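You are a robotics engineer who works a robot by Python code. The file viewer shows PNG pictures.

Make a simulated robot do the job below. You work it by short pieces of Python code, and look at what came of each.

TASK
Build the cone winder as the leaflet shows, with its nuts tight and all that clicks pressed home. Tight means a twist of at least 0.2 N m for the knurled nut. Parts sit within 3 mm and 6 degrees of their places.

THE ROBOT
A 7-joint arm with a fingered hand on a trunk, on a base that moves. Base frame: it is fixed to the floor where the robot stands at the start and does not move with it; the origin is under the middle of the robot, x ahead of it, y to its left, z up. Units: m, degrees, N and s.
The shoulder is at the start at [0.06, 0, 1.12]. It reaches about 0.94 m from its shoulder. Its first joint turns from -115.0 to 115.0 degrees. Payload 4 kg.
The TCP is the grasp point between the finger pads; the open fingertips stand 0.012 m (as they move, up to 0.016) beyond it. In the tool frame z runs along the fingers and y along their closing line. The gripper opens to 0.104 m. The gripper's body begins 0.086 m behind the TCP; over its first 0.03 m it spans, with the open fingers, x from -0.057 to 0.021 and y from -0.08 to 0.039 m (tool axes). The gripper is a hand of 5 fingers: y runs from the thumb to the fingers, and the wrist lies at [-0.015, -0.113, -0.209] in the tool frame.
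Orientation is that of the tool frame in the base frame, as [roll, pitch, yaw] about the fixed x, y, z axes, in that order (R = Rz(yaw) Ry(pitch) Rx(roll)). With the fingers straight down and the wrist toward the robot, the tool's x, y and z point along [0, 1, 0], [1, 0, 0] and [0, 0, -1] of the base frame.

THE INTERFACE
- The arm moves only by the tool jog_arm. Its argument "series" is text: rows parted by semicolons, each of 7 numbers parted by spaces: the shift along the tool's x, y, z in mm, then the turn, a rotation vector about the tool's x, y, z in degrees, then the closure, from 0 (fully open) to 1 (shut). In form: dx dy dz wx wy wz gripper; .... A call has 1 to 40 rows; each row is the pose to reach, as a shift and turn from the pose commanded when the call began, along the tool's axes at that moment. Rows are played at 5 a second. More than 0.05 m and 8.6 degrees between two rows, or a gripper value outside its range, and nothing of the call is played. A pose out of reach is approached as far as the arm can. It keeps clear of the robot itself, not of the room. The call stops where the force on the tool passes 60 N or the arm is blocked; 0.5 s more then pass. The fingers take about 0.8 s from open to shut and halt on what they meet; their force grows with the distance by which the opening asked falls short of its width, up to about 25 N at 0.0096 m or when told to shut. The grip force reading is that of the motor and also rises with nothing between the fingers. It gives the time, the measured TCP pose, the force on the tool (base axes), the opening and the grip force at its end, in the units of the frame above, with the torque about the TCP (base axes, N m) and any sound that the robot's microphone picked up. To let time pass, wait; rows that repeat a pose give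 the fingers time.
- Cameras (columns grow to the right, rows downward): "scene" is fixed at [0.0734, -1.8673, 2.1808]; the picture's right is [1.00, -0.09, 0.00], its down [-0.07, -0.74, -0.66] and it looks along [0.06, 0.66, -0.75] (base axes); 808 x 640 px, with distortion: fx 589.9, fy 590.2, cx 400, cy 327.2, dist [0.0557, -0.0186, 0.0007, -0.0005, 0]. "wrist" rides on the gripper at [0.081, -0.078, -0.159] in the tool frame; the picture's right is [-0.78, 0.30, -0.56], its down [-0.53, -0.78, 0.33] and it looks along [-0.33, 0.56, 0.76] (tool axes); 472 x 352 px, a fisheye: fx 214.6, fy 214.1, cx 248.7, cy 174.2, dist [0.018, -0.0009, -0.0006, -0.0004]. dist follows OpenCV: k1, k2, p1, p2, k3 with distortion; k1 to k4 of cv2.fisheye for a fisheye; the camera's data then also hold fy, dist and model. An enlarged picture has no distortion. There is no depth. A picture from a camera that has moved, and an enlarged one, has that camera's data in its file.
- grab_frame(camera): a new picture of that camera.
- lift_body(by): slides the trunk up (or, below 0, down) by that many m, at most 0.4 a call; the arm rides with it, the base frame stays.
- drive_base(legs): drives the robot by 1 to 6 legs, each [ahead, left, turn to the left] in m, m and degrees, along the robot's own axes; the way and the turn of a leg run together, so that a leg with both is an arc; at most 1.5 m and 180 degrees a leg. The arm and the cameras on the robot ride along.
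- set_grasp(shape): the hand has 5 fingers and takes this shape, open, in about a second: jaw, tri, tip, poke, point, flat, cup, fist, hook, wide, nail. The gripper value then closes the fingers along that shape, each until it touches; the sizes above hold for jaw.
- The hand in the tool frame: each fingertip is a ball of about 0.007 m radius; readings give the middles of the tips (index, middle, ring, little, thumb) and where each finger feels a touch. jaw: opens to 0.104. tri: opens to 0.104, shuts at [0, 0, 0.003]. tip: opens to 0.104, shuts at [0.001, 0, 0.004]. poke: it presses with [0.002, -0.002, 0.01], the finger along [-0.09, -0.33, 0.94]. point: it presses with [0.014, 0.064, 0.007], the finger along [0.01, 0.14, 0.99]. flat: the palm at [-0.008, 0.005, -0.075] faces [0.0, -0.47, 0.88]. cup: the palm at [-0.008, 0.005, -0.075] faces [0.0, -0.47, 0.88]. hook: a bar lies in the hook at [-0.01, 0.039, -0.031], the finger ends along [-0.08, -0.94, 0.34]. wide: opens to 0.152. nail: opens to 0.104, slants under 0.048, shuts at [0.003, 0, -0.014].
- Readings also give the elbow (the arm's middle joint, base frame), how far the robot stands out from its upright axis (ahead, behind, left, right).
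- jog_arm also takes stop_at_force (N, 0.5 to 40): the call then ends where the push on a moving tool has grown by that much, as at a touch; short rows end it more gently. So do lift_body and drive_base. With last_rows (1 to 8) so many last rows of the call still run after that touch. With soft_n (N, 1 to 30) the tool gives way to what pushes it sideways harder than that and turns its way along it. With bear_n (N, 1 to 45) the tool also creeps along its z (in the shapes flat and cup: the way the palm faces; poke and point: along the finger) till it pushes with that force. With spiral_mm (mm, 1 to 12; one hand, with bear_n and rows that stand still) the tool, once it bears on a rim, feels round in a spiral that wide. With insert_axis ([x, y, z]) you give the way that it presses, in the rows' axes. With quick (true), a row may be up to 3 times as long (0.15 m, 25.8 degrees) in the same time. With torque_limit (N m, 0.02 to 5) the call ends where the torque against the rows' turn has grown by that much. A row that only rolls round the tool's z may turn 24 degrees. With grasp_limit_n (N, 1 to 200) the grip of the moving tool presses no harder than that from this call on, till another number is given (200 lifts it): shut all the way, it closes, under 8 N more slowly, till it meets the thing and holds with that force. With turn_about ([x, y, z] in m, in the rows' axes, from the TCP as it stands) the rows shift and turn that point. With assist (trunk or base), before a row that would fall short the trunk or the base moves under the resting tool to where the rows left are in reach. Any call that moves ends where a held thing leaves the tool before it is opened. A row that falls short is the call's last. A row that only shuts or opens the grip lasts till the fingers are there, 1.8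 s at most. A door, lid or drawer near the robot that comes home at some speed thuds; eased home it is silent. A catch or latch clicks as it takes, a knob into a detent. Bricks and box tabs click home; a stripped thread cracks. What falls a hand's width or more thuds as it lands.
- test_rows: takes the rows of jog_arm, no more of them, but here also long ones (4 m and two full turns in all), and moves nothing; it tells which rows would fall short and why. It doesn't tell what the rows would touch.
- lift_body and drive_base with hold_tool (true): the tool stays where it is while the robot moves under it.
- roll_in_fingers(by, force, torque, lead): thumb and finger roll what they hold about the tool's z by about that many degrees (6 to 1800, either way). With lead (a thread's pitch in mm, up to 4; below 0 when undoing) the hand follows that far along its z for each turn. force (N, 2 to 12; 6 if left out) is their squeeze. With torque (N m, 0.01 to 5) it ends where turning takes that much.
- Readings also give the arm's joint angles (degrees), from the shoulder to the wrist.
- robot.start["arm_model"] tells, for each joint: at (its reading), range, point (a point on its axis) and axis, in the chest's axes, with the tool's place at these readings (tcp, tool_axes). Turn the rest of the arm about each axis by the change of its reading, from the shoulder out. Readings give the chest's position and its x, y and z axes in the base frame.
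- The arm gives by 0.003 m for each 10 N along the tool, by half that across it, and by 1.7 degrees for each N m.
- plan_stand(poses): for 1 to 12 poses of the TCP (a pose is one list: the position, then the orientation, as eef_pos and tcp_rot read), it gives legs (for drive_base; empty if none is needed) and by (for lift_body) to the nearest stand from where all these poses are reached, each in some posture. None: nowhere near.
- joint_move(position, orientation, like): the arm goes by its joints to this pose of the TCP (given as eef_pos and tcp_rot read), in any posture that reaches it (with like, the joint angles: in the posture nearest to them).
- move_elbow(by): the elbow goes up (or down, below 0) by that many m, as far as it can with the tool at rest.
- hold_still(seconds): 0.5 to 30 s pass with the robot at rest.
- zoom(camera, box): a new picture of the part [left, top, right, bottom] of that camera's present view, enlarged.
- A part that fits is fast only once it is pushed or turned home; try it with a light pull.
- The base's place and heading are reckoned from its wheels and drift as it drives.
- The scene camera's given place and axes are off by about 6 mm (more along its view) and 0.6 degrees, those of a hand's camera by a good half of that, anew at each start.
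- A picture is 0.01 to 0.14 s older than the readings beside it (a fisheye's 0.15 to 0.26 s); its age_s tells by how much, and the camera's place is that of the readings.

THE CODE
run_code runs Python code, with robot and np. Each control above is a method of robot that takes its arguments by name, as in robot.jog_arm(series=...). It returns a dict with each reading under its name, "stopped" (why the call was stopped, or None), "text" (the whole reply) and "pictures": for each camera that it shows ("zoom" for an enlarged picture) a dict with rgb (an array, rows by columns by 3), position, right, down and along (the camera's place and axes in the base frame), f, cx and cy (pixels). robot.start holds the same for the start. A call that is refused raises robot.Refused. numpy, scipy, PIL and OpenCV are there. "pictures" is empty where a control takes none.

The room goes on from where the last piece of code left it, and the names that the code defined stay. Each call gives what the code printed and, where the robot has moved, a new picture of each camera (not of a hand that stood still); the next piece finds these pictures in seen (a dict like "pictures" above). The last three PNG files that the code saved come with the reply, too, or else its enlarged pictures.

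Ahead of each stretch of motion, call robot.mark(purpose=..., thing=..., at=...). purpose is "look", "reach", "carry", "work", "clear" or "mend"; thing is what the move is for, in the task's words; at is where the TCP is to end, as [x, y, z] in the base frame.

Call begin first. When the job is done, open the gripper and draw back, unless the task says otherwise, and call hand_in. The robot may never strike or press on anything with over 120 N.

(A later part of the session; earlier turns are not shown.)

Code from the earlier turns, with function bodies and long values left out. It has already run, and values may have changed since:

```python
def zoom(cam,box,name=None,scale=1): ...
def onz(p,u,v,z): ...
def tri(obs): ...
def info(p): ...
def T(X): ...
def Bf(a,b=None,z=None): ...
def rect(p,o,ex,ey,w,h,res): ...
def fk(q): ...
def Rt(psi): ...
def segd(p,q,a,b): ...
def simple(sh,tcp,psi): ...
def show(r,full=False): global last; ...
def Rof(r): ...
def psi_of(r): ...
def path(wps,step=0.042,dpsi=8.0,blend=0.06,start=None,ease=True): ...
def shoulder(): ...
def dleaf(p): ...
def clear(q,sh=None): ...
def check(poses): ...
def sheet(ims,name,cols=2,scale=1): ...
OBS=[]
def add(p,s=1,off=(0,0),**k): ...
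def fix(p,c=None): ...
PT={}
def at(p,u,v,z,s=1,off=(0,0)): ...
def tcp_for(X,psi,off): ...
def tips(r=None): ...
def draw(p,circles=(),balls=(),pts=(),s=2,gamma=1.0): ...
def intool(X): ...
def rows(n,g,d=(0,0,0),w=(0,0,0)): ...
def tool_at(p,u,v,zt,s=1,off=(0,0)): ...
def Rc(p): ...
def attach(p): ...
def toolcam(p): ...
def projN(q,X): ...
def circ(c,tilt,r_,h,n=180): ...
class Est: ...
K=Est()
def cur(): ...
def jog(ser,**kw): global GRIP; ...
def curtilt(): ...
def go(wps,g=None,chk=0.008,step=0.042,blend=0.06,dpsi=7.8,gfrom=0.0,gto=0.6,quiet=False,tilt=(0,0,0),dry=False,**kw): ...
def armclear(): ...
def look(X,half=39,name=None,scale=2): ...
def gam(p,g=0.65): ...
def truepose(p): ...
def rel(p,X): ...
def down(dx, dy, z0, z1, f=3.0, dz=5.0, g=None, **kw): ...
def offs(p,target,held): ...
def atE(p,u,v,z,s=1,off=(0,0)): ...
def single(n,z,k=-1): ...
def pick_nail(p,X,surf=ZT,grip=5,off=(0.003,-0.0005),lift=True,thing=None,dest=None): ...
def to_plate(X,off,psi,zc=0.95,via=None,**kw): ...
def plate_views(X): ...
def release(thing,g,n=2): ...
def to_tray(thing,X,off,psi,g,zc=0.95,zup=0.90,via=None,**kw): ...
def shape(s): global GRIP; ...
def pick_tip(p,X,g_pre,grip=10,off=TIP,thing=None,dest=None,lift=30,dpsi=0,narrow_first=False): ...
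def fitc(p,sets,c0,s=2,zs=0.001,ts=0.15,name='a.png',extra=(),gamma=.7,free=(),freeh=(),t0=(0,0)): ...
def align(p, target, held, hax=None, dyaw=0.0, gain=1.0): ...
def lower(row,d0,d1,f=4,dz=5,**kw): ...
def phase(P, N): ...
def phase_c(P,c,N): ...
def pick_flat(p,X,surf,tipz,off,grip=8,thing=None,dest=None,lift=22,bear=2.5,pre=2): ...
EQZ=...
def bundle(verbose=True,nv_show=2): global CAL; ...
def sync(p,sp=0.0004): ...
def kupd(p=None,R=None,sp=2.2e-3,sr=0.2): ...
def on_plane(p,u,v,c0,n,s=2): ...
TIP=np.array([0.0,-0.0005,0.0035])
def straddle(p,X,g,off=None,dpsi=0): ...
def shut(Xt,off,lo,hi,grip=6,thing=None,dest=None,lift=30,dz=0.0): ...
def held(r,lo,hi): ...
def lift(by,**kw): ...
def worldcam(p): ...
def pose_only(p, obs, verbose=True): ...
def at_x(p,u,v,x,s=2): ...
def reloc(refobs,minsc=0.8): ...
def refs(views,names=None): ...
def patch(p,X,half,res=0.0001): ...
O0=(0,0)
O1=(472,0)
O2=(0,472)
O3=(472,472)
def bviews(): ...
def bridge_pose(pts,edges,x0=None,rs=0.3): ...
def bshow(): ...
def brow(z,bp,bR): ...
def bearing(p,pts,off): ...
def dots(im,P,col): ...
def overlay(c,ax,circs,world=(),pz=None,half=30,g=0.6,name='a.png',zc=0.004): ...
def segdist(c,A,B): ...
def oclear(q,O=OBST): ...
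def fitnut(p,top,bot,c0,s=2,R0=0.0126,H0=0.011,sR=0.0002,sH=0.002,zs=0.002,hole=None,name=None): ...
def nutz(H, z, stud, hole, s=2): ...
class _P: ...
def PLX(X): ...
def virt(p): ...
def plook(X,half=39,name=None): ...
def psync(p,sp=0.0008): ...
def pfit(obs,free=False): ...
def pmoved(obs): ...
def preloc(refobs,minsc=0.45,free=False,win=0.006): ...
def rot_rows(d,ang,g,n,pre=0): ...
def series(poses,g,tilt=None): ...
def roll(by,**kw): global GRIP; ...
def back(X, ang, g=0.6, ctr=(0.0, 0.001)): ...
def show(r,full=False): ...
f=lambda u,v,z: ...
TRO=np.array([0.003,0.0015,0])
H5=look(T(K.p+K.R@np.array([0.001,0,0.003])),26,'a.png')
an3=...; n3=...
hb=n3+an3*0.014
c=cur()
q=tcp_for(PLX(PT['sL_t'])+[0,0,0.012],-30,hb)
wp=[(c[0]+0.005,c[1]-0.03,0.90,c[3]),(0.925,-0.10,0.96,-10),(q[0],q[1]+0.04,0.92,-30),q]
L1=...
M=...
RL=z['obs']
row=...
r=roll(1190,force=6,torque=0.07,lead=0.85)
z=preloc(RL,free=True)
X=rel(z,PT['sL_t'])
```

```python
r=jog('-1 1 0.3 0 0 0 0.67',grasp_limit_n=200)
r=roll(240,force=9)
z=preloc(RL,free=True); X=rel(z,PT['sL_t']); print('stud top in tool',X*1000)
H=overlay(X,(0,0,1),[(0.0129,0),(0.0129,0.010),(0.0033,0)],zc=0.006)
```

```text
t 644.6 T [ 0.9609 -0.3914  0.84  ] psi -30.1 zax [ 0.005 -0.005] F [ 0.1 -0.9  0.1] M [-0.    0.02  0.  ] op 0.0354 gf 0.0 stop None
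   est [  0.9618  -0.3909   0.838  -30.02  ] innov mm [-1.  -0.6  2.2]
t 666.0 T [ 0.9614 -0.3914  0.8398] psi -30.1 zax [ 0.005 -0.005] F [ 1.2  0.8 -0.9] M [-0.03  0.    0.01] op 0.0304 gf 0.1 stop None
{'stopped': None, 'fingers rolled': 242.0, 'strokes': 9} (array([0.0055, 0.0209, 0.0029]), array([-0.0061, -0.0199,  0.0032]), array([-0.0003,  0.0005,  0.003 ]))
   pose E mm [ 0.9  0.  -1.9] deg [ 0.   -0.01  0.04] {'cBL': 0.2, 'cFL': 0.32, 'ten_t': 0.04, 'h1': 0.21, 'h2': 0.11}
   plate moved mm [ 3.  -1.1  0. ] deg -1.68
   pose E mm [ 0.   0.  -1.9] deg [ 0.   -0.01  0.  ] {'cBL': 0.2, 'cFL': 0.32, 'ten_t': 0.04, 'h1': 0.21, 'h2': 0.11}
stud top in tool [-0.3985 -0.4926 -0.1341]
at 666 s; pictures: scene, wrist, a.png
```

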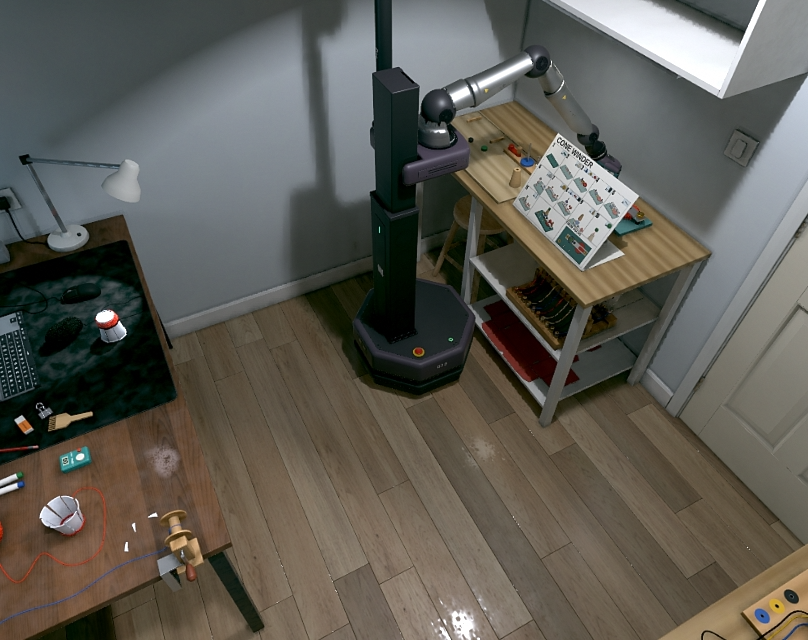

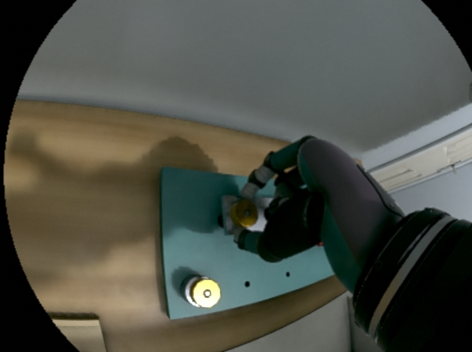

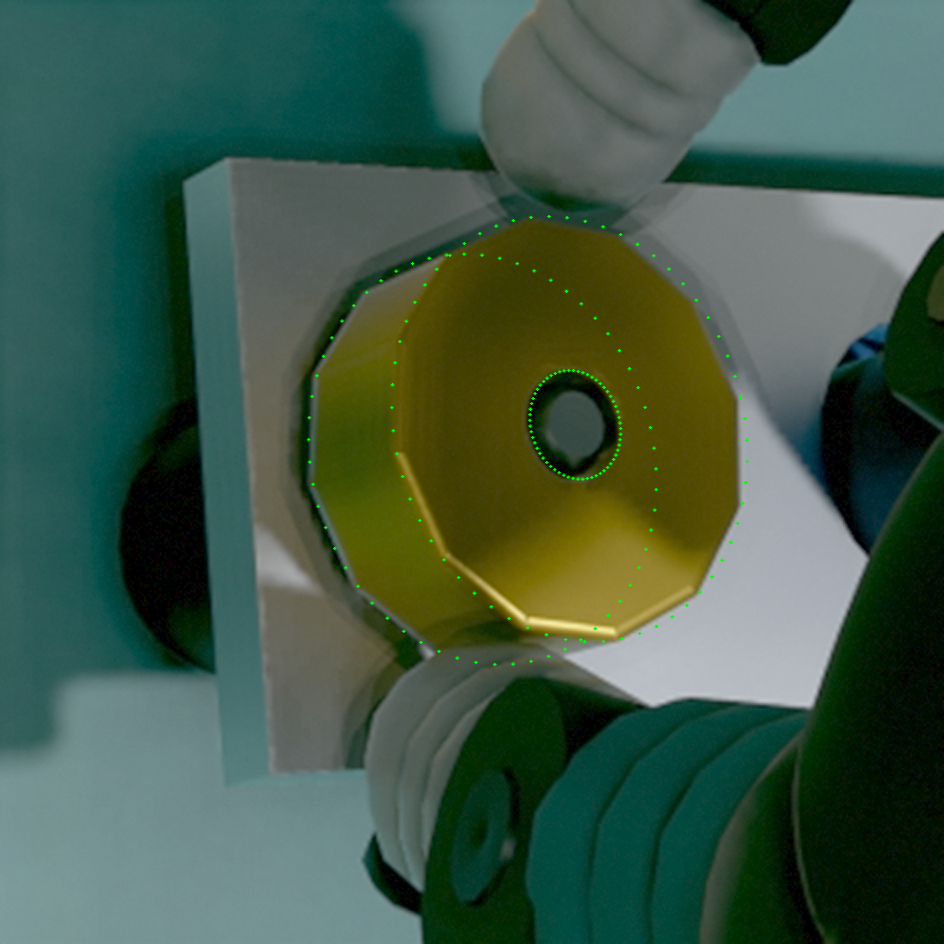

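```python
n_,a_=fitnut(H,{0:(530,218),1:(620,235),2:(695,303),3:(739,402),4:(740,508),5:(698,595),6:(620,640),7:(527,626),8:(445,556),9:(397,452),10:(398,343),11:(445,254)},{10:(314,375),9:(311,486),8:(356,585),11:(362,292)},X,hole=(574,426),R0=0.01286,sR=0.00005,H0=0.010,sH=0.0002,zs=0.001)
r=jog('0 0 0 0 0 -3 0.63; 0 0 0.3 0 0 -8 0.63; -0.2 0 0.5 0 0 -10.5 0.63; -0.2 0 0.5 0 0 -9.5 0.63; -0.2 0 0.5 0 0 -8 0.63')
z=preloc(RL,free=True); X=rel(z,PT['sL_t']); print('stud top in tool',X*1000,tips(),r.get('touch'),armclear())
H=overlay(X,(0,0,1),[],zc=0.006)
```

```text
nut top mm [-0.05 -0.89 -0.75] axis [ 0.006 -0.019  1.   ] R,H [12.88  9.98] phase 24.6 rms 0.74
t 667.4 T [ 0.961  -0.3919  0.8395] psi -22.0 zax [0.002 0.001] F [ 0.7 -0.5 -0.4] M [ 0.02 -0.01  0.01] op 0.0378 gf 0.1 stop None
   est [  0.9611  -0.3912   0.8378 -22.0474] innov mm [-0.1 -0.8  1.9]
   pose E mm [ 1.  -0.2 -0.1] deg [-0.01 -0.03  0.58] {'cBL': 0.26, 'cFL': 0.13, 'ten_t': 0.14, 'h1': 0.13, 'h2': 0.23}
   plate moved mm [ 1.2 -0.6  0. ] deg -2.25
   pose E mm [ 0.   0.  -0.1] deg [-0.01 -0.03  0.  ] {'cBL': 0.26, 'cFL': 0.13, 'ten_t': 0.14, 'h1': 0.13, 'h2': 0.23}
stud top in tool [-0.3905 -0.421  -0.5033] (array([0.0005, 0.0262, 0.0038]), array([-0.0001, -0.0277,  0.0032]), array([ 0.0002, -0.0007,  0.0035])) None 0.019873370309191243
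at 667 s; pictures: scene, wrist, a.png
```

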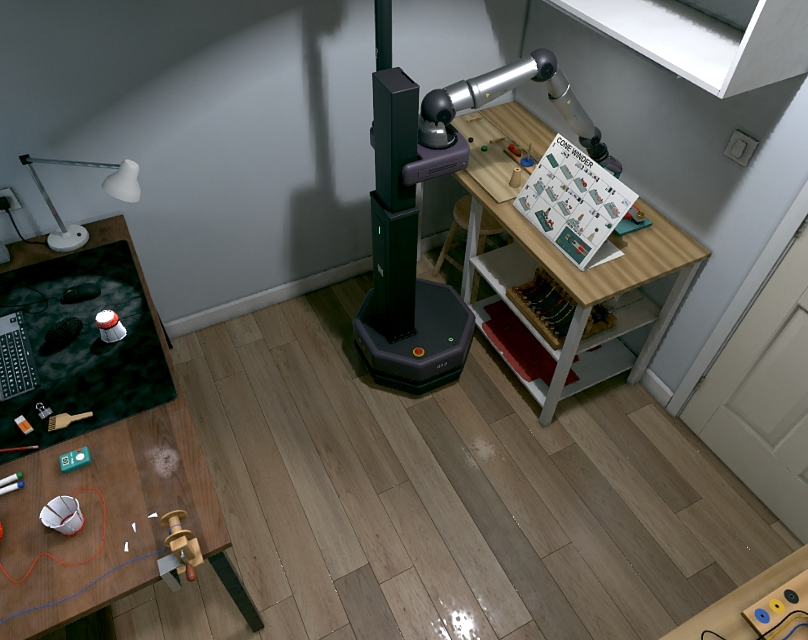

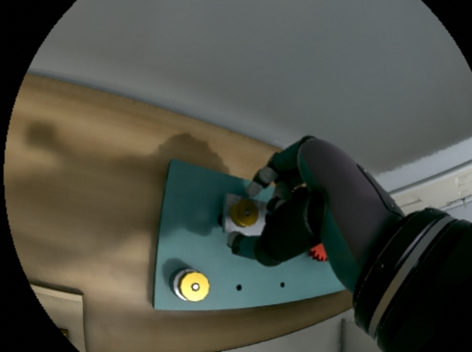

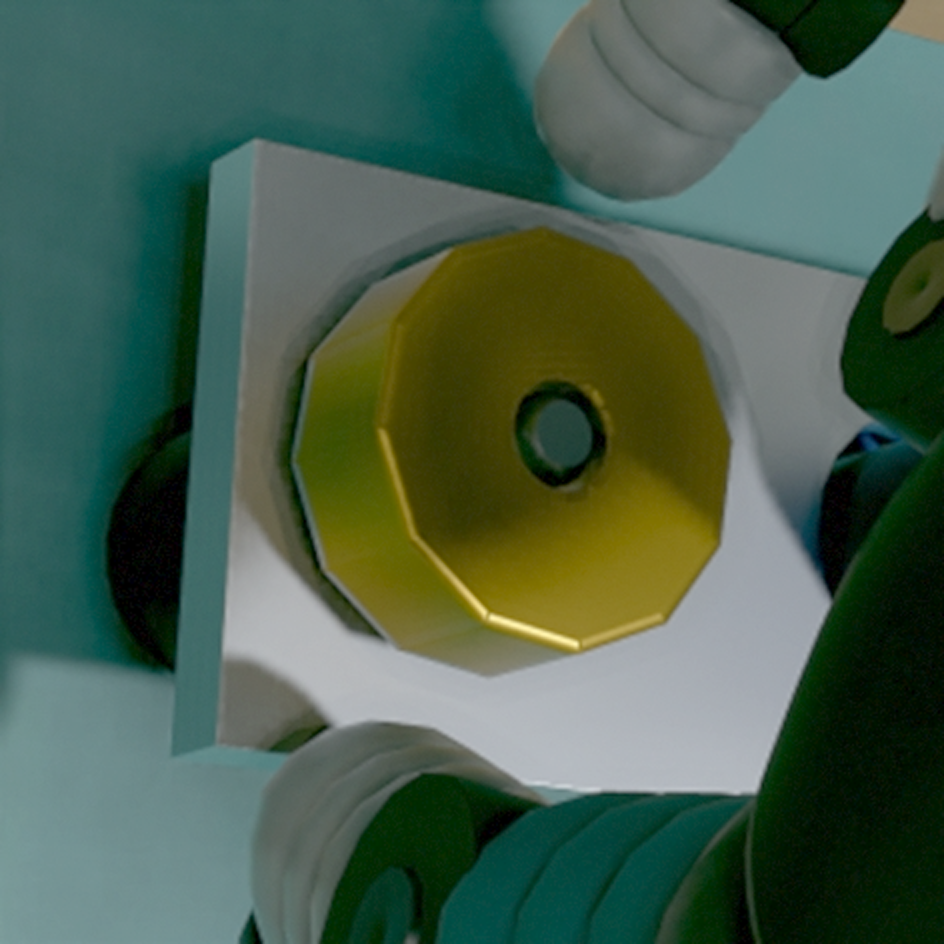

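```python
r=jog(rows(3,1.0)); print(tips(),r.get('touch'),r.get('mean force'))
ims=[look(T(K.p+K.R@np.array([0,-0.001,0.005])),30)]
if r['gripper_force']>20 and r['opening']>0.012:
  for ang in (20,16,14):
    m0=last['torque'][2]
    r=jog('; '.join('0 0 0 0 0 %.1f 1'%a for a in np.arange(2,ang+1,2)),torque_limit=max(0.06,0.33-m0),turn_about=[0,-0.0005,0]); print(tips(),r.get('touch'))
    ims.append(look(T(K.p+K.R@np.array([0,-0.001,0.005])),30))
    if r['stopped'] or r['torque'][2]>0.29 or np.hypot(*r['contact_force'][:2])>5 or r['opening']<0.011: break
sheet([gam(p,.6) for p in ims],'a.png',cols=2,scale=1.3)
```

```text
t 669.5 T [ 0.9607 -0.3913  0.839 ] psi -21.8 zax [ 0.002 -0.001] F [0.3 0.4 1.1] M [ 0.02 -0.06  0.04] op 0.018 gf 25.2 stop None
   est [  0.9602  -0.3906   0.8379 -21.9061] innov mm [ 0.6 -0.8  1.3]
(array([0.0013, 0.0162, 0.0039]), array([-0.0009, -0.0172,  0.0025]), array([ 0.0002, -0.0005,  0.0032])) [[0.0001, 0.013, 0.0043], None, None, None, [0.0, -0.0123, 0.0027]] [0.05, 0.5, -0.04]
t 672.0 T [ 0.9628 -0.3876  0.8399] psi -41.5 zax [0.011 0.007] F [ 4.3  4.4 -0.6] M [ 0.03 -0.03  0.13] op 0.016 gf 24.9 stop None
   est [  0.9622  -0.3883   0.8394 -41.5026] innov mm [2.6 2.9 2.1]
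(array([0.0017, 0.0148, 0.005 ]), array([-0.0002, -0.0143,  0.0018]), array([0.0007, 0.0003, 0.0034])) [[-0.0005, 0.012, 0.004], None, None, None, [-0.0009, -0.0106, 0.0024]]
at 672 s; pictures: scene, wrist, a.png
```

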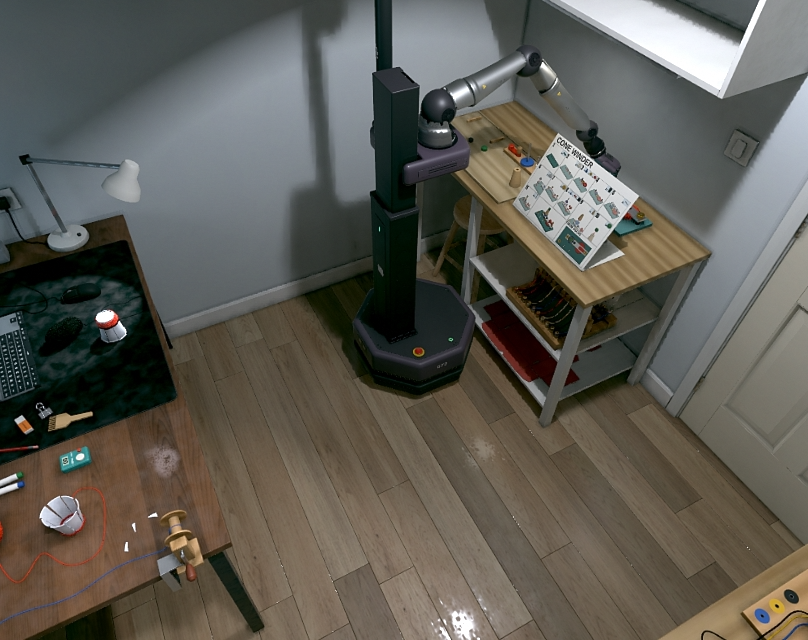

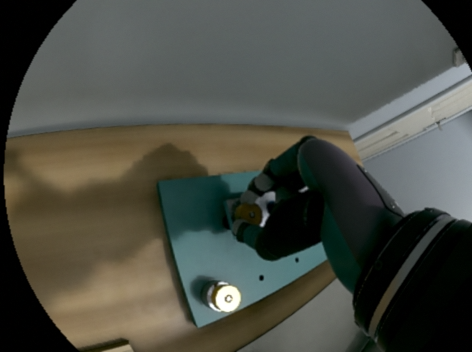

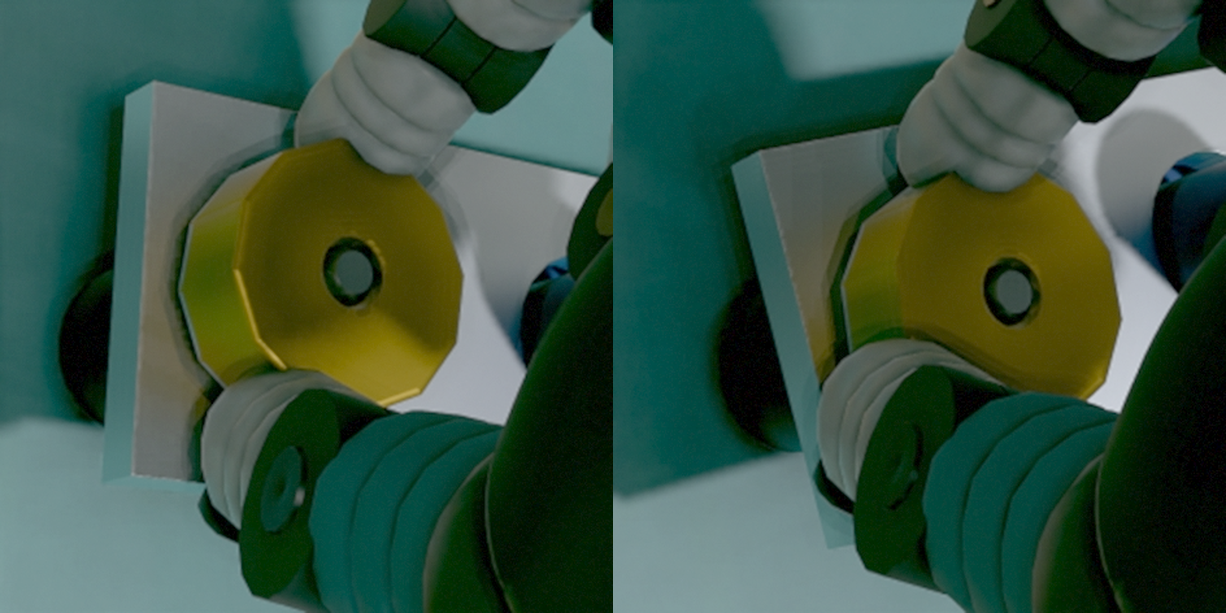

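```python
robot.mark(purpose='mend',thing='knurled nut',at=Bf(PLX(PT['sL_t'])).tolist())
r=jog(rows(1,0.65))
z=preloc(RL,free=True); X=rel(z,PT['sL_t']); print('stud top in tool',X*1000)
d=X*1000-[0,-0.5,-0.8]
r=jog('; '.join('%.2f %.2f %.2f 0 0 %.1f 0.65'%(d[0]*l,d[1]*l,d[2]*l,a) for l,a in ((0.6,2),(1,4),(1,6),(1,8),(1,9.5))))
z=preloc(RL,free=True); X=rel(z,PT['sL_t']); print('stud top in tool',X*1000,tips(),r.get('touch'),r['joint angles'])
H=overlay(X,(0,0,1),[],zc=0.006)
```

```text
t 674.3 T [ 0.9629 -0.3872  0.84  ] psi -41.3 zax [0.012 0.003] F [-0.1  0.7 -0.1] M [-0.01 -0.01  0.02] op 0.0348 gf 0.0 stop None
   est [  0.9626  -0.3879   0.8392 -41.442 ] innov mm [0.5 0.9 1.1]
   lost cFL 0.67
   lost h2 0.99
   pose E mm [ 3.9  1.8 -1.8] deg [-0.01 -0.02 -1.87] {'cBL': 0.07, 'ten_t': 0.2, 'h1': 0.28}
   plate moved mm [ 0.1 -3.2  0. ] deg -0.38
   pose E mm [-0.   0.  -1.8] deg [-0.01 -0.02 -0.  ] {'cBL': 0.07, 'ten_t': 0.19, 'h1': 0.28}
stud top in tool [-9.1439 -2.9834 -0.7257]
t 676.4 T [ 0.9517 -0.3977  0.8376] psi -51.5 zax [ 0.005 -0.001] F [-0.2 -0.3 -0.3] M [ 0.01 -0.02  0.02] op 0.0348 gf 0.1 stop None
   est [  0.9519  -0.3974   0.8376 -50.9489] innov mm [-4.5 -4.7  0.2]
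   lost h2 0.18
   pose E mm [0.8 1.1 0.1] deg [0.   0.   0.01] {'cBL': 0.09, 'cFL': 0.27, 'ten_t': 0.02, 'h1': 0.42}
   plate moved mm [-0.7 -4.3  0. ] deg -0.39
   pose E mm [0.  0.  0.1] deg [0. 0. 0.] {'cBL': 0.09, 'cFL': 0.27, 'ten_t': 0.02, 'h1': 0.42}
stud top in tool [ 4.4888 -0.824  -1.0688] (array([0.0005, 0.0246, 0.0041]), array([-0.0007, -0.0275,  0.0033]), array([-0.0001, -0.0014,  0.0037])) None [-9.0, 81.2, -36.5, 63.0, 14.4, 17.3, 48.0]
at 676 s; pictures: scene, wrist, a.png
```

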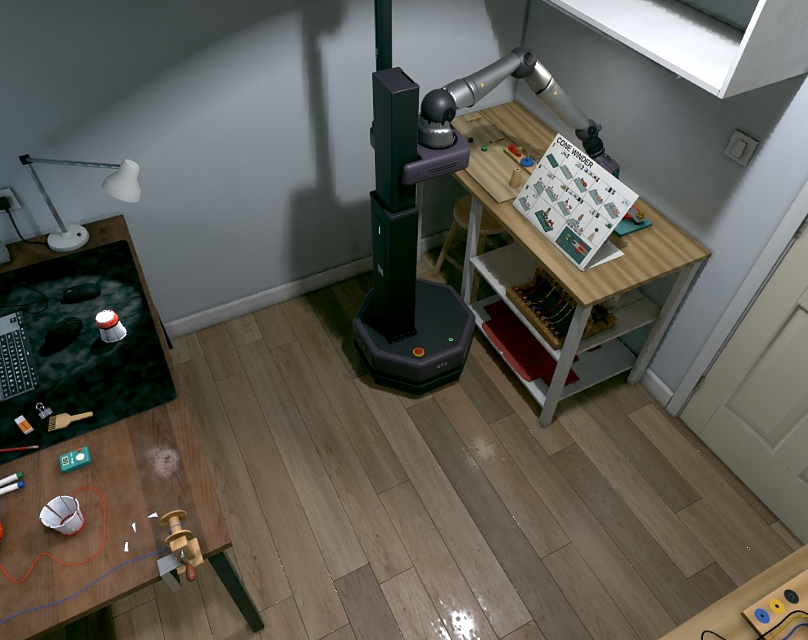

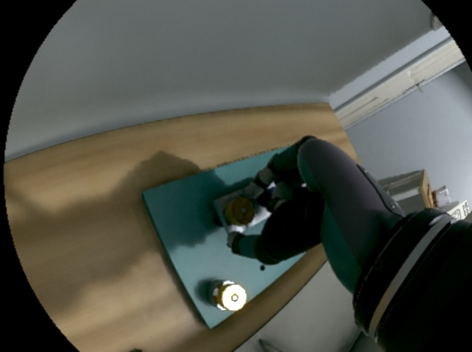

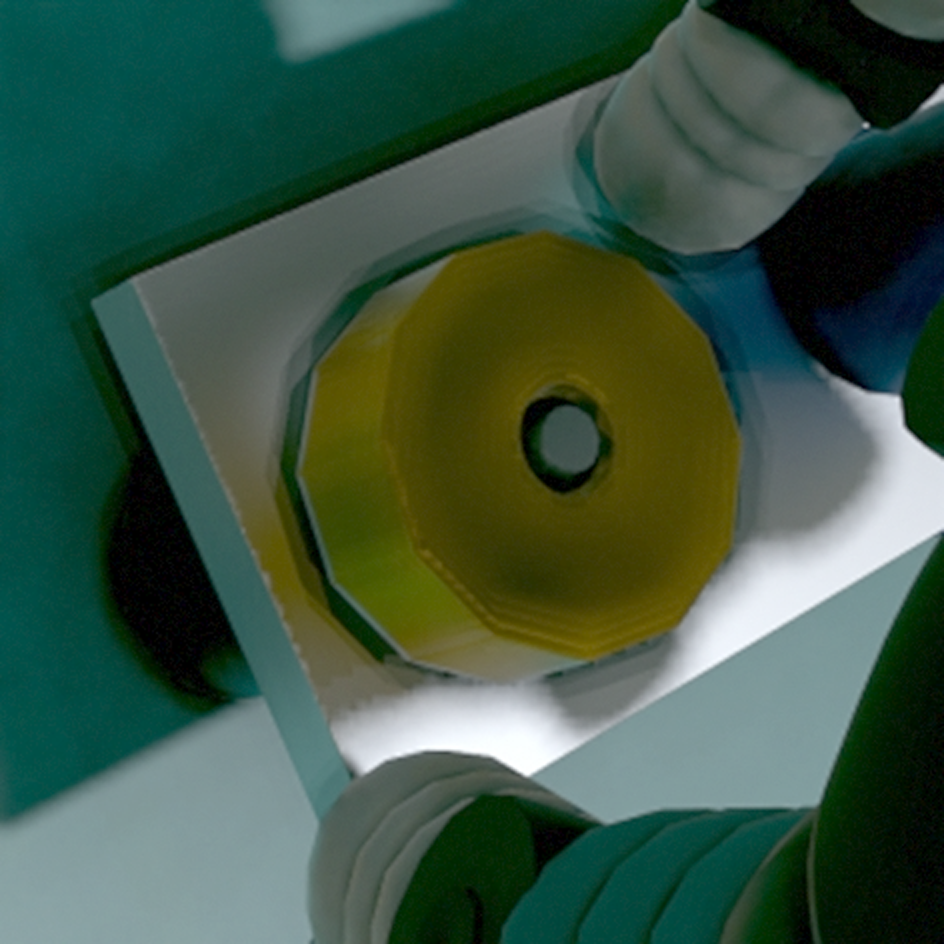

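```python
r=jog('2.5 -0.1 0 0 0 0 0.65; 4.3 -0.2 0 0 0 0 0.65; 4.3 -0.2 0 0 0 0.5 0.65')
z=preloc(refs([],[])+[o for o in RL if o[1]!='h2'],free=True); X=rel(z,PT['sL_t']); print('stud top in tool',X*1000,tips(),r.get('touch'))
Hb=overlay(X,(0,0,1),[],zc=0.006,name='b.png')
if abs(X[0]+0.0001)<0.0009:
    robot.mark(purpose='work',thing='knurled nut',at=Bf(cur()[:3]).tolist())
    r=jog(rows(3,1.0)); print(tips(),r.get('touch'),r.get('mean force'))
    H=overlay(X,(0,0,1),[],zc=0.006)
```

```text
t 677.4 T [ 0.9558 -0.3925  0.8391] psi -52.0 zax [0.004 0.001] F [0.8 0.  0.4] M [-0.02  0.04 -0.02] op 0.0348 gf 0.0 stop None
   est [  0.9553  -0.3941   0.8374 -52.1133] innov mm [0.6 1.8 1.9]
   pose E mm [-2.  -2.7 -0.8] deg [0.01 0.   0.27] {'cBL': 0.09, 'cFL': 0.27, 'ten_t': 0.02, 'h1': 0.56}
   plate moved mm [ 0.9 -1.5  0. ] deg -0.66
   pose E mm [-0.  -0.  -0.8] deg [0.01 0.   0.  ] {'cBL': 0.09, 'cFL': 0.27, 'ten_t': 0.02, 'h1': 0.56}
stud top in tool [ 1.3794 -1.2404 -1.1633] (array([0.0005, 0.0246, 0.0041]), array([-0.0007, -0.0275,  0.0033]), array([-0.0001, -0.0014,  0.0037])) None
at 677 s; pictures: scene, wrist, b.png
```

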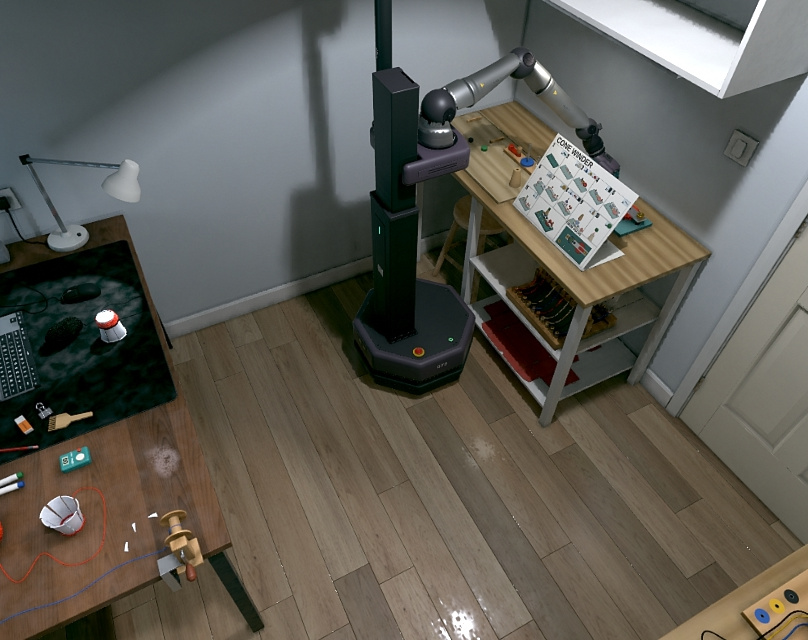

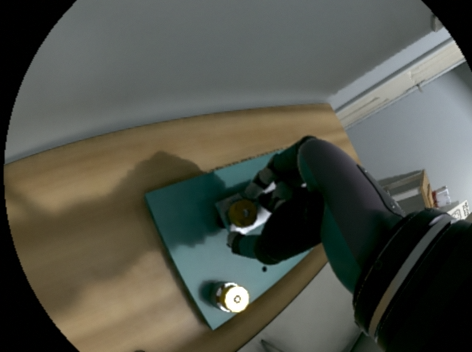

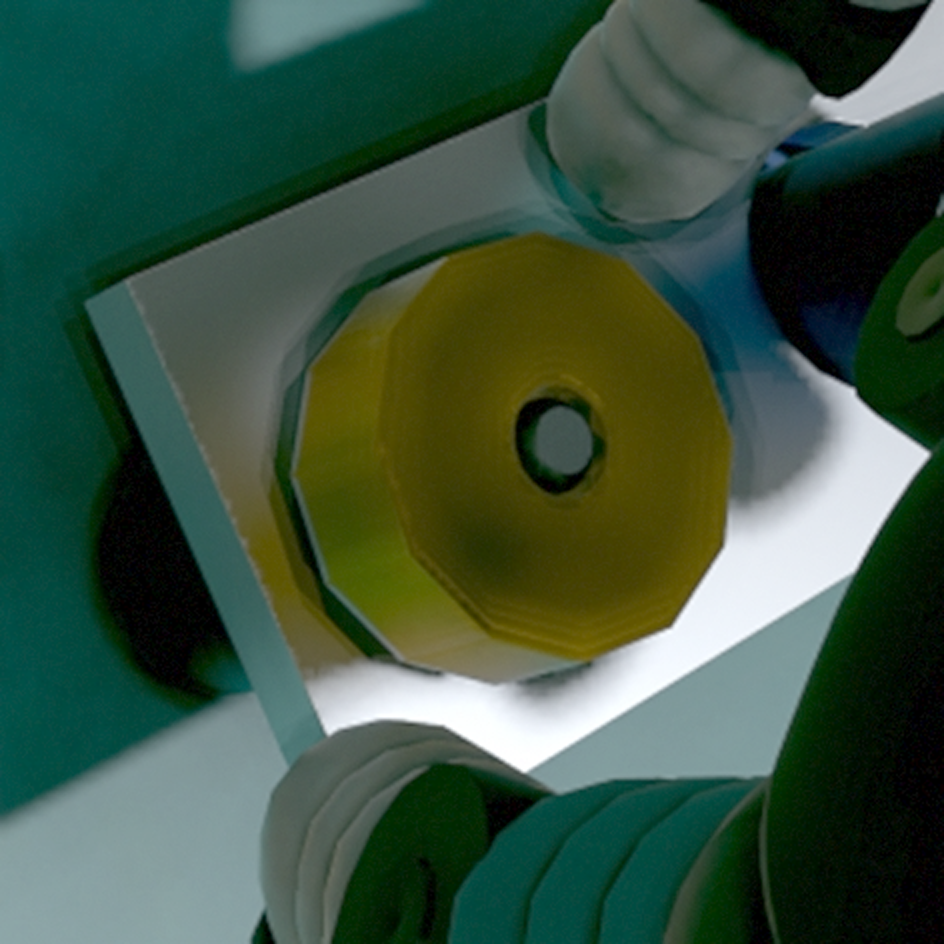

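```python
robot.mark(purpose='work',thing='knurled nut',at=Bf(cur()[:3]).tolist())
r=jog('0.9 -0.4 0 0 0 0 0.65; '+rows(3,1.0,(0.9,-0.4,0))); print(tips(),r.get('touch'),r.get('mean force'))
ims=[look(T(K.p+K.R@np.array([0,-0.001,0.005])),30)]
if r['gripper_force']>20 and r['opening']>0.012 and np.hypot(*r['contact_force'][:2])<4:
  for ang in (10,10,8):
    m0=last['torque'][2]
    r=jog('; '.join('0 0 0 0 0 %.1f 1'%a for a in np.arange(2,ang+1,2)),torque_limit=max(0.06,0.33-m0),turn_about=[0,-0.0008,0]); print(tips(),r.get('touch'))
    ims.append(look(T(K.p+K.R@np.array([0,-0.001,0.005])),30))
    if r['stopped'] or r['torque'][2]>0.29 or np.hypot(*r['contact_force'][:2])>5 or r['opening']<0.011: break
sheet([gam(p,.6) for p in ims],'a.png',cols=2,scale=1.3)
```

```text
t 679.5 T [ 0.9549 -0.3941  0.8397] psi -52.0 zax [0.004 0.001] F [-0.1 -1.4 -0.4] M [-0.03  0.01  0.02] op 0.0157 gf 25.0 stop None
   est [  0.9569  -0.3922   0.8374 -51.9993] innov mm [-2.3 -2.2  2.6]
(array([0.0012, 0.0146, 0.0038]), array([-0.0006, -0.0167,  0.0031]), array([ 0.0003, -0.001 ,  0.0034])) [[0.0001, 0.0112, 0.0042], None, None, None, [-0.0002, -0.0128, 0.0037]] [0.17, -1.07, 0.09]
t 681.0 T [ 0.9554 -0.3937  0.8401] psi -61.6 zax [ 0.004 -0.004] F [ 2.3 -1.   0.3] M [-0.01 -0.03  0.16] op 0.0149 gf 24.8 stop None
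   est [  0.9557  -0.3934   0.8395 -61.6007] innov mm [-1.4 -1.4  2.8]
(array([0.0012, 0.0146, 0.0038]), array([-0.0028, -0.0169,  0.003 ]), array([-0.0008, -0.0011,  0.0034])) [[0.0001, 0.012, 0.0037], None, None, None, [-0.0014, -0.0127, 0.0033]]
t 682.9 T [ 0.9546 -0.3942  0.8399] psi -71.6 zax [0.002 0.001] F [ 1.7 -1.7  0.5] M [-0.05 -0.05  0.27] op 0.0153 gf 25.3 stop None
   est [  0.955   -0.394    0.8396 -71.6   ] innov mm [-1.5 -1.   1.2]
(array([-0.0002,  0.0148,  0.0044]), array([-0.0002, -0.0175,  0.002 ]), array([-0.0002, -0.0014,  0.0032])) [[-0.0017, 0.0118, 0.0047], None, None, None, [0.0012, -0.0126, 0.0035]]
t 684.1 T [ 0.9547 -0.3942  0.8398] psi -79.5 zax [0.003 0.001] F [ 0.5 -1.5 -0.1] M [0.03 0.01 0.28] op 0.0152 gf 25.2 stop None
   est [  0.9549  -0.3942   0.8396 -79.5001] innov mm [-0.7 -0.4  1. ]
(array([-0.0002,  0.0148,  0.0044]), array([-0.0002, -0.0175,  0.002 ]), array([-0.0002, -0.0014,  0.0032])) [[-0.0016, 0.0111, 0.0036], None, None, None, [0.0012, -0.0123, 0.003]]
at 684 s; pictures: scene, wrist, a.png
```

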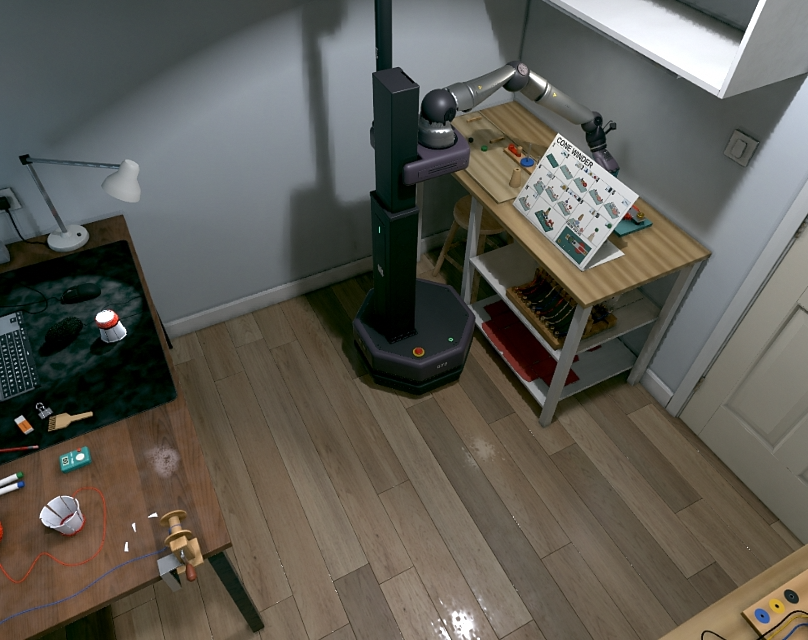

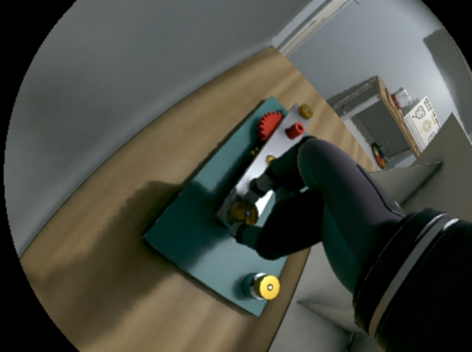

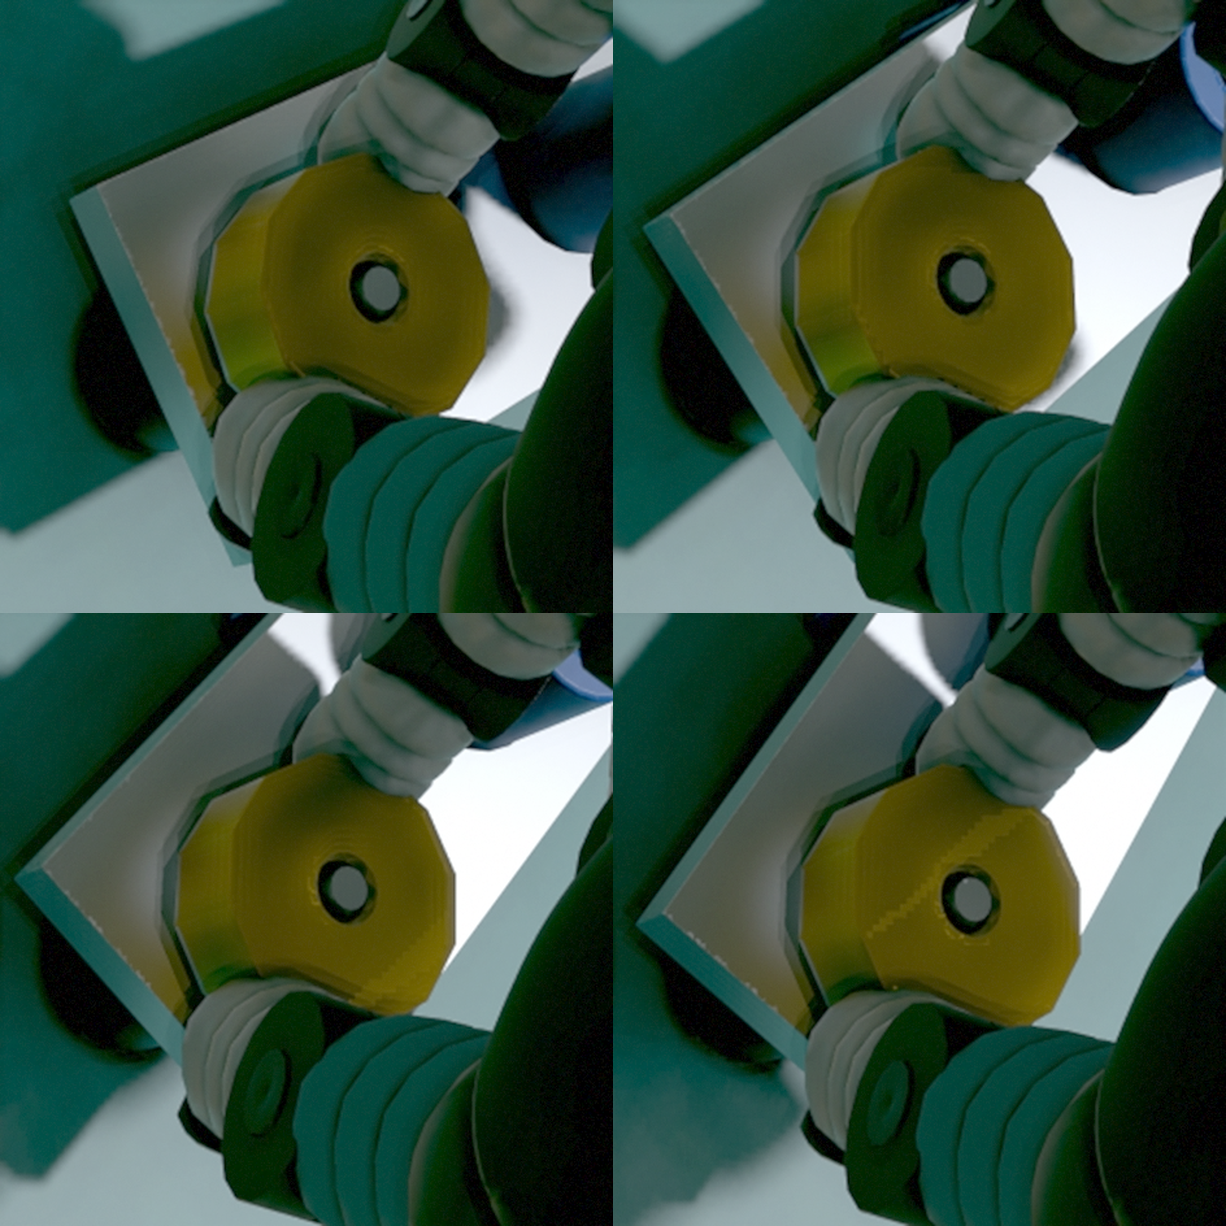

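```python
r=jog('; '.join('0 0 0 0 0 %.1f 1'%a for a in (2,4,6,7,7)),torque_limit=0.09,turn_about=[0,-0.0012,0]); print(tips(),r.get('touch'),armclear())
H=overlay(np.array([0.0005,-0.001,-0.001]),(0,0,1),[],zc=0.006)
# leaflet, for the next step
L=zoom('scene',[515,185,595,265],'b.png',1.3)
```

```text
t 685.4 T [ 0.9548 -0.3943  0.8398] psi -86.5 zax [0.007 0.   ] F [ 0.  -1.8 -0.4] M [-0.02 -0.02  0.3 ] op 0.0152 gf 24.5 stop None
   est [  0.9548  -0.3942   0.8396 -86.5   ] innov mm [ 0.2 -0.3  0.9]
(array([-0.0002,  0.0148,  0.0044]), array([-0.0009, -0.0175,  0.0024]), array([-0.0006, -0.0014,  0.0034])) [[-0.0018, 0.0117, 0.0039], None, None, None, [0.0006, -0.0122, 0.0022]] 0.056230795866661624
at 685 s; pictures: scene, wrist, a.png, b.png
```

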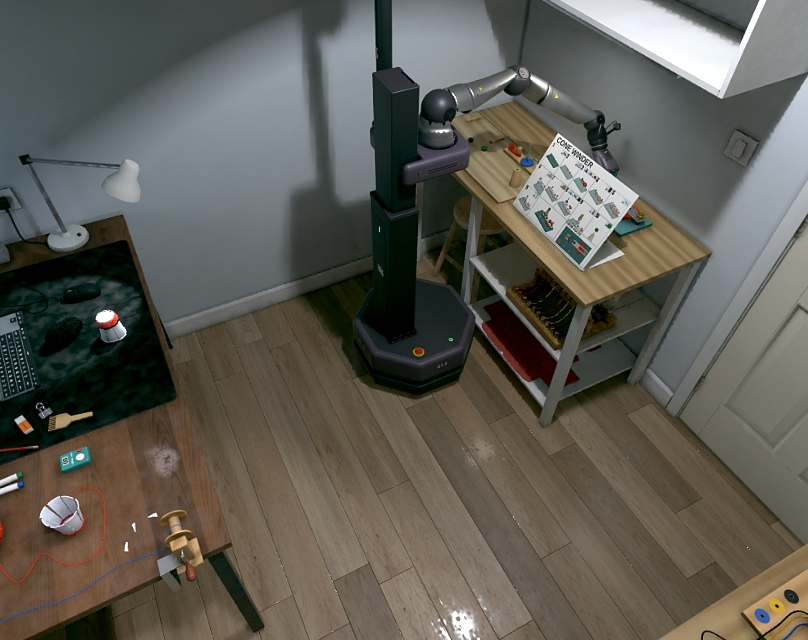

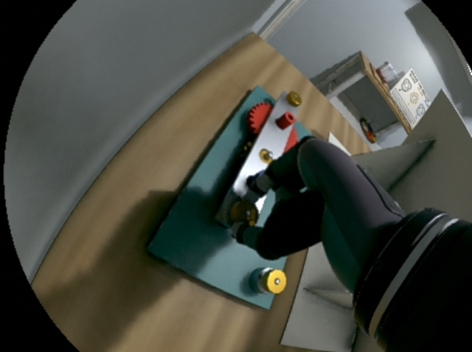

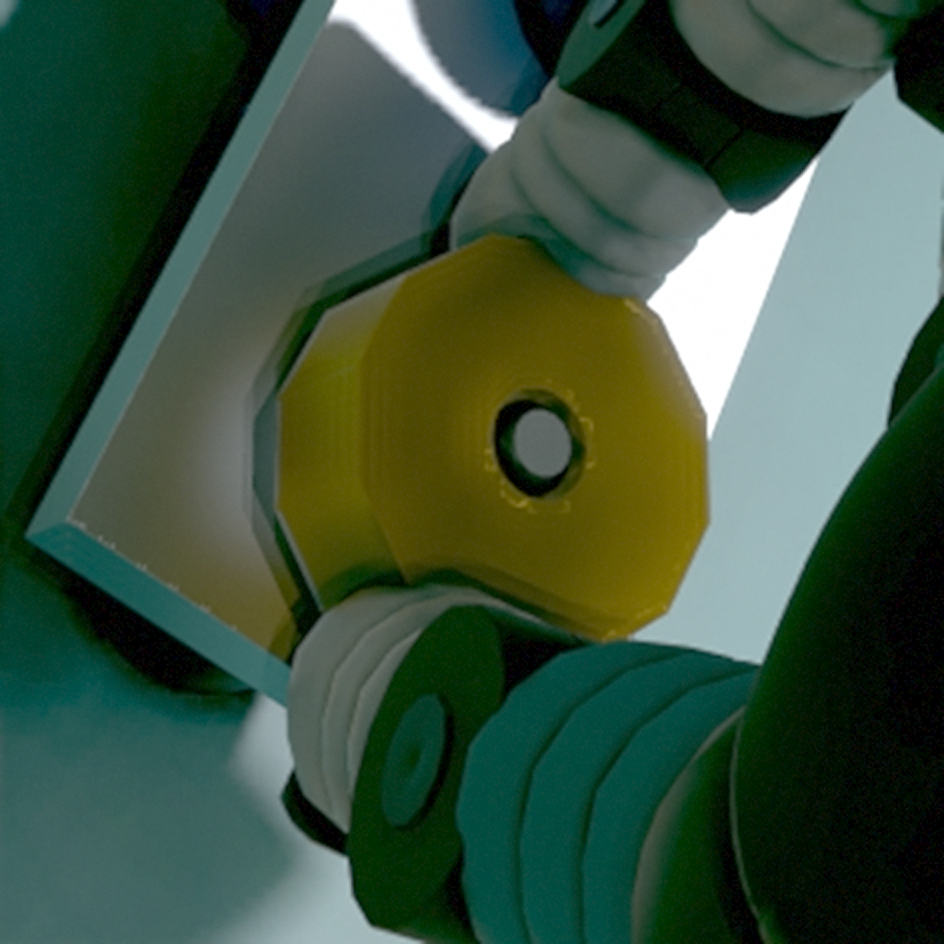

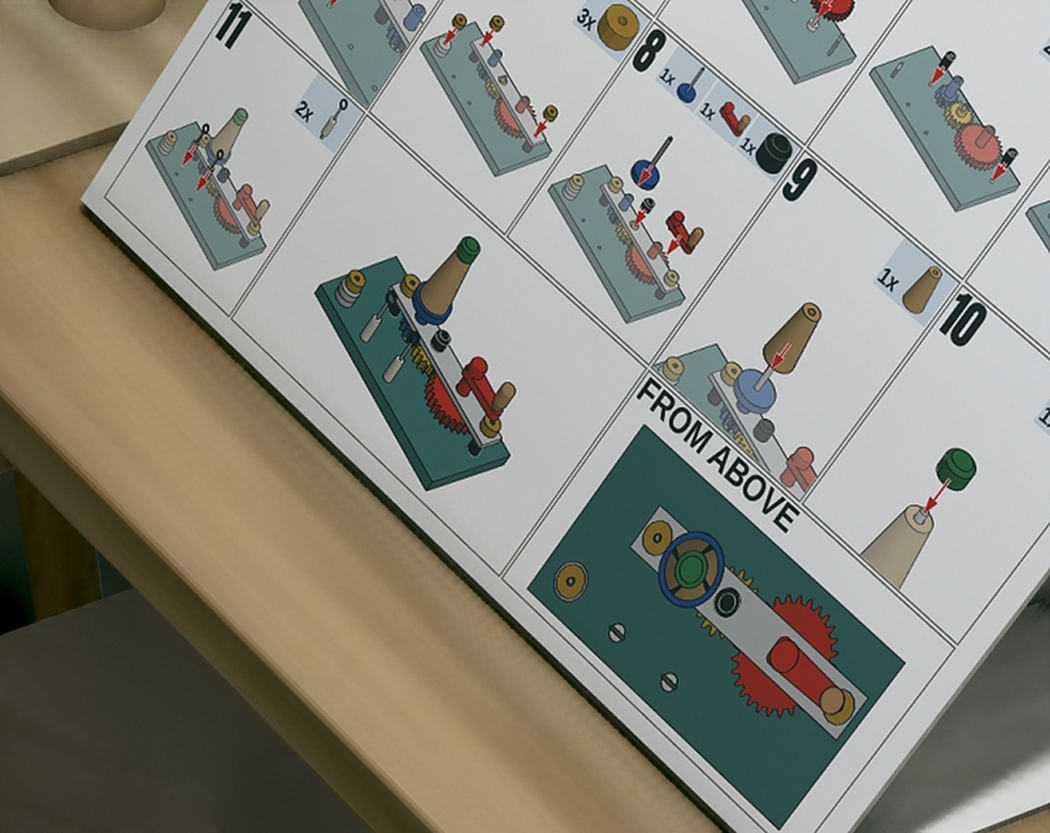

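```python
q=cur(); robot.mark(purpose='clear',thing='knurled nut',at=Bf(q[0],q[1],0.90).tolist())
r=jog('0 -0.5 0 0 0 0 0.70')
X=PT['black']+TRO-[0,0,0.005]; q2=tcp_for(X,-10,TIP)
robot.mark(purpose='reach',thing='black cap',at=Bf(q2[:3]).tolist()); q2[2]+=0.024
wp=[(q[0],q[1],0.905,q[3]+4),(0.90,-0.10,0.955,-55),(q2[0]+0.03,q2[1]-0.03,0.89,-13),q2]
r=go(wp,g=0.64,chk=0.005,gfrom=0.2,blend=0.035)
B1=[look(PT['black']+TRO,20),look(PT['green']+TRO,24),look((0.81,0.013,0.82),40),look((0.81,-0.042,0.83),40)]
sheet([gam(p,.55) for p in B1],'a.png'); print(tips())
```

```text
t 686.9 T [ 0.9558 -0.3898  0.8395] psi -86.9 zax [ 0.005 -0.003] F [0.7 4.8 1.6] M [-0.11  0.03  0.11] op 0.0328 gf 0.1 stop None
   est [  0.9552  -0.3924   0.8387 -86.5243] innov mm [0.9 3.7 1.2]
rows 19 min leaf/back/left/cup/reach [0.072 0.022 0.099 0.076 0.051] [ 0  0 18  5  0]
t 691.8 T [0.7129 0.1663 0.8267] psi -10.7 zax [-0.001  0.005] F [-0.7 -0.9  0.3] M [0.03 0.01 0.01] op 0.0382 gf 0.1 stop None
   est [  0.7125   0.1662   0.8266 -10.3232] innov mm [6.9 1.6 2.6]
   q [-80.7, 78.6, -40.7, 83.8, 10.7, 16.1, 73.5] elbow [0.3559 0.1169 1.2844] ideal [0.5002 0.0427 1.3457] armclear 0.440
(array([-0.0001,  0.0263,  0.003 ]), array([-0.0001, -0.0255,  0.003 ]), array([-0.0001,  0.0004,  0.003 ]))
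at 692 s; pictures: scene, wrist, a.png
```

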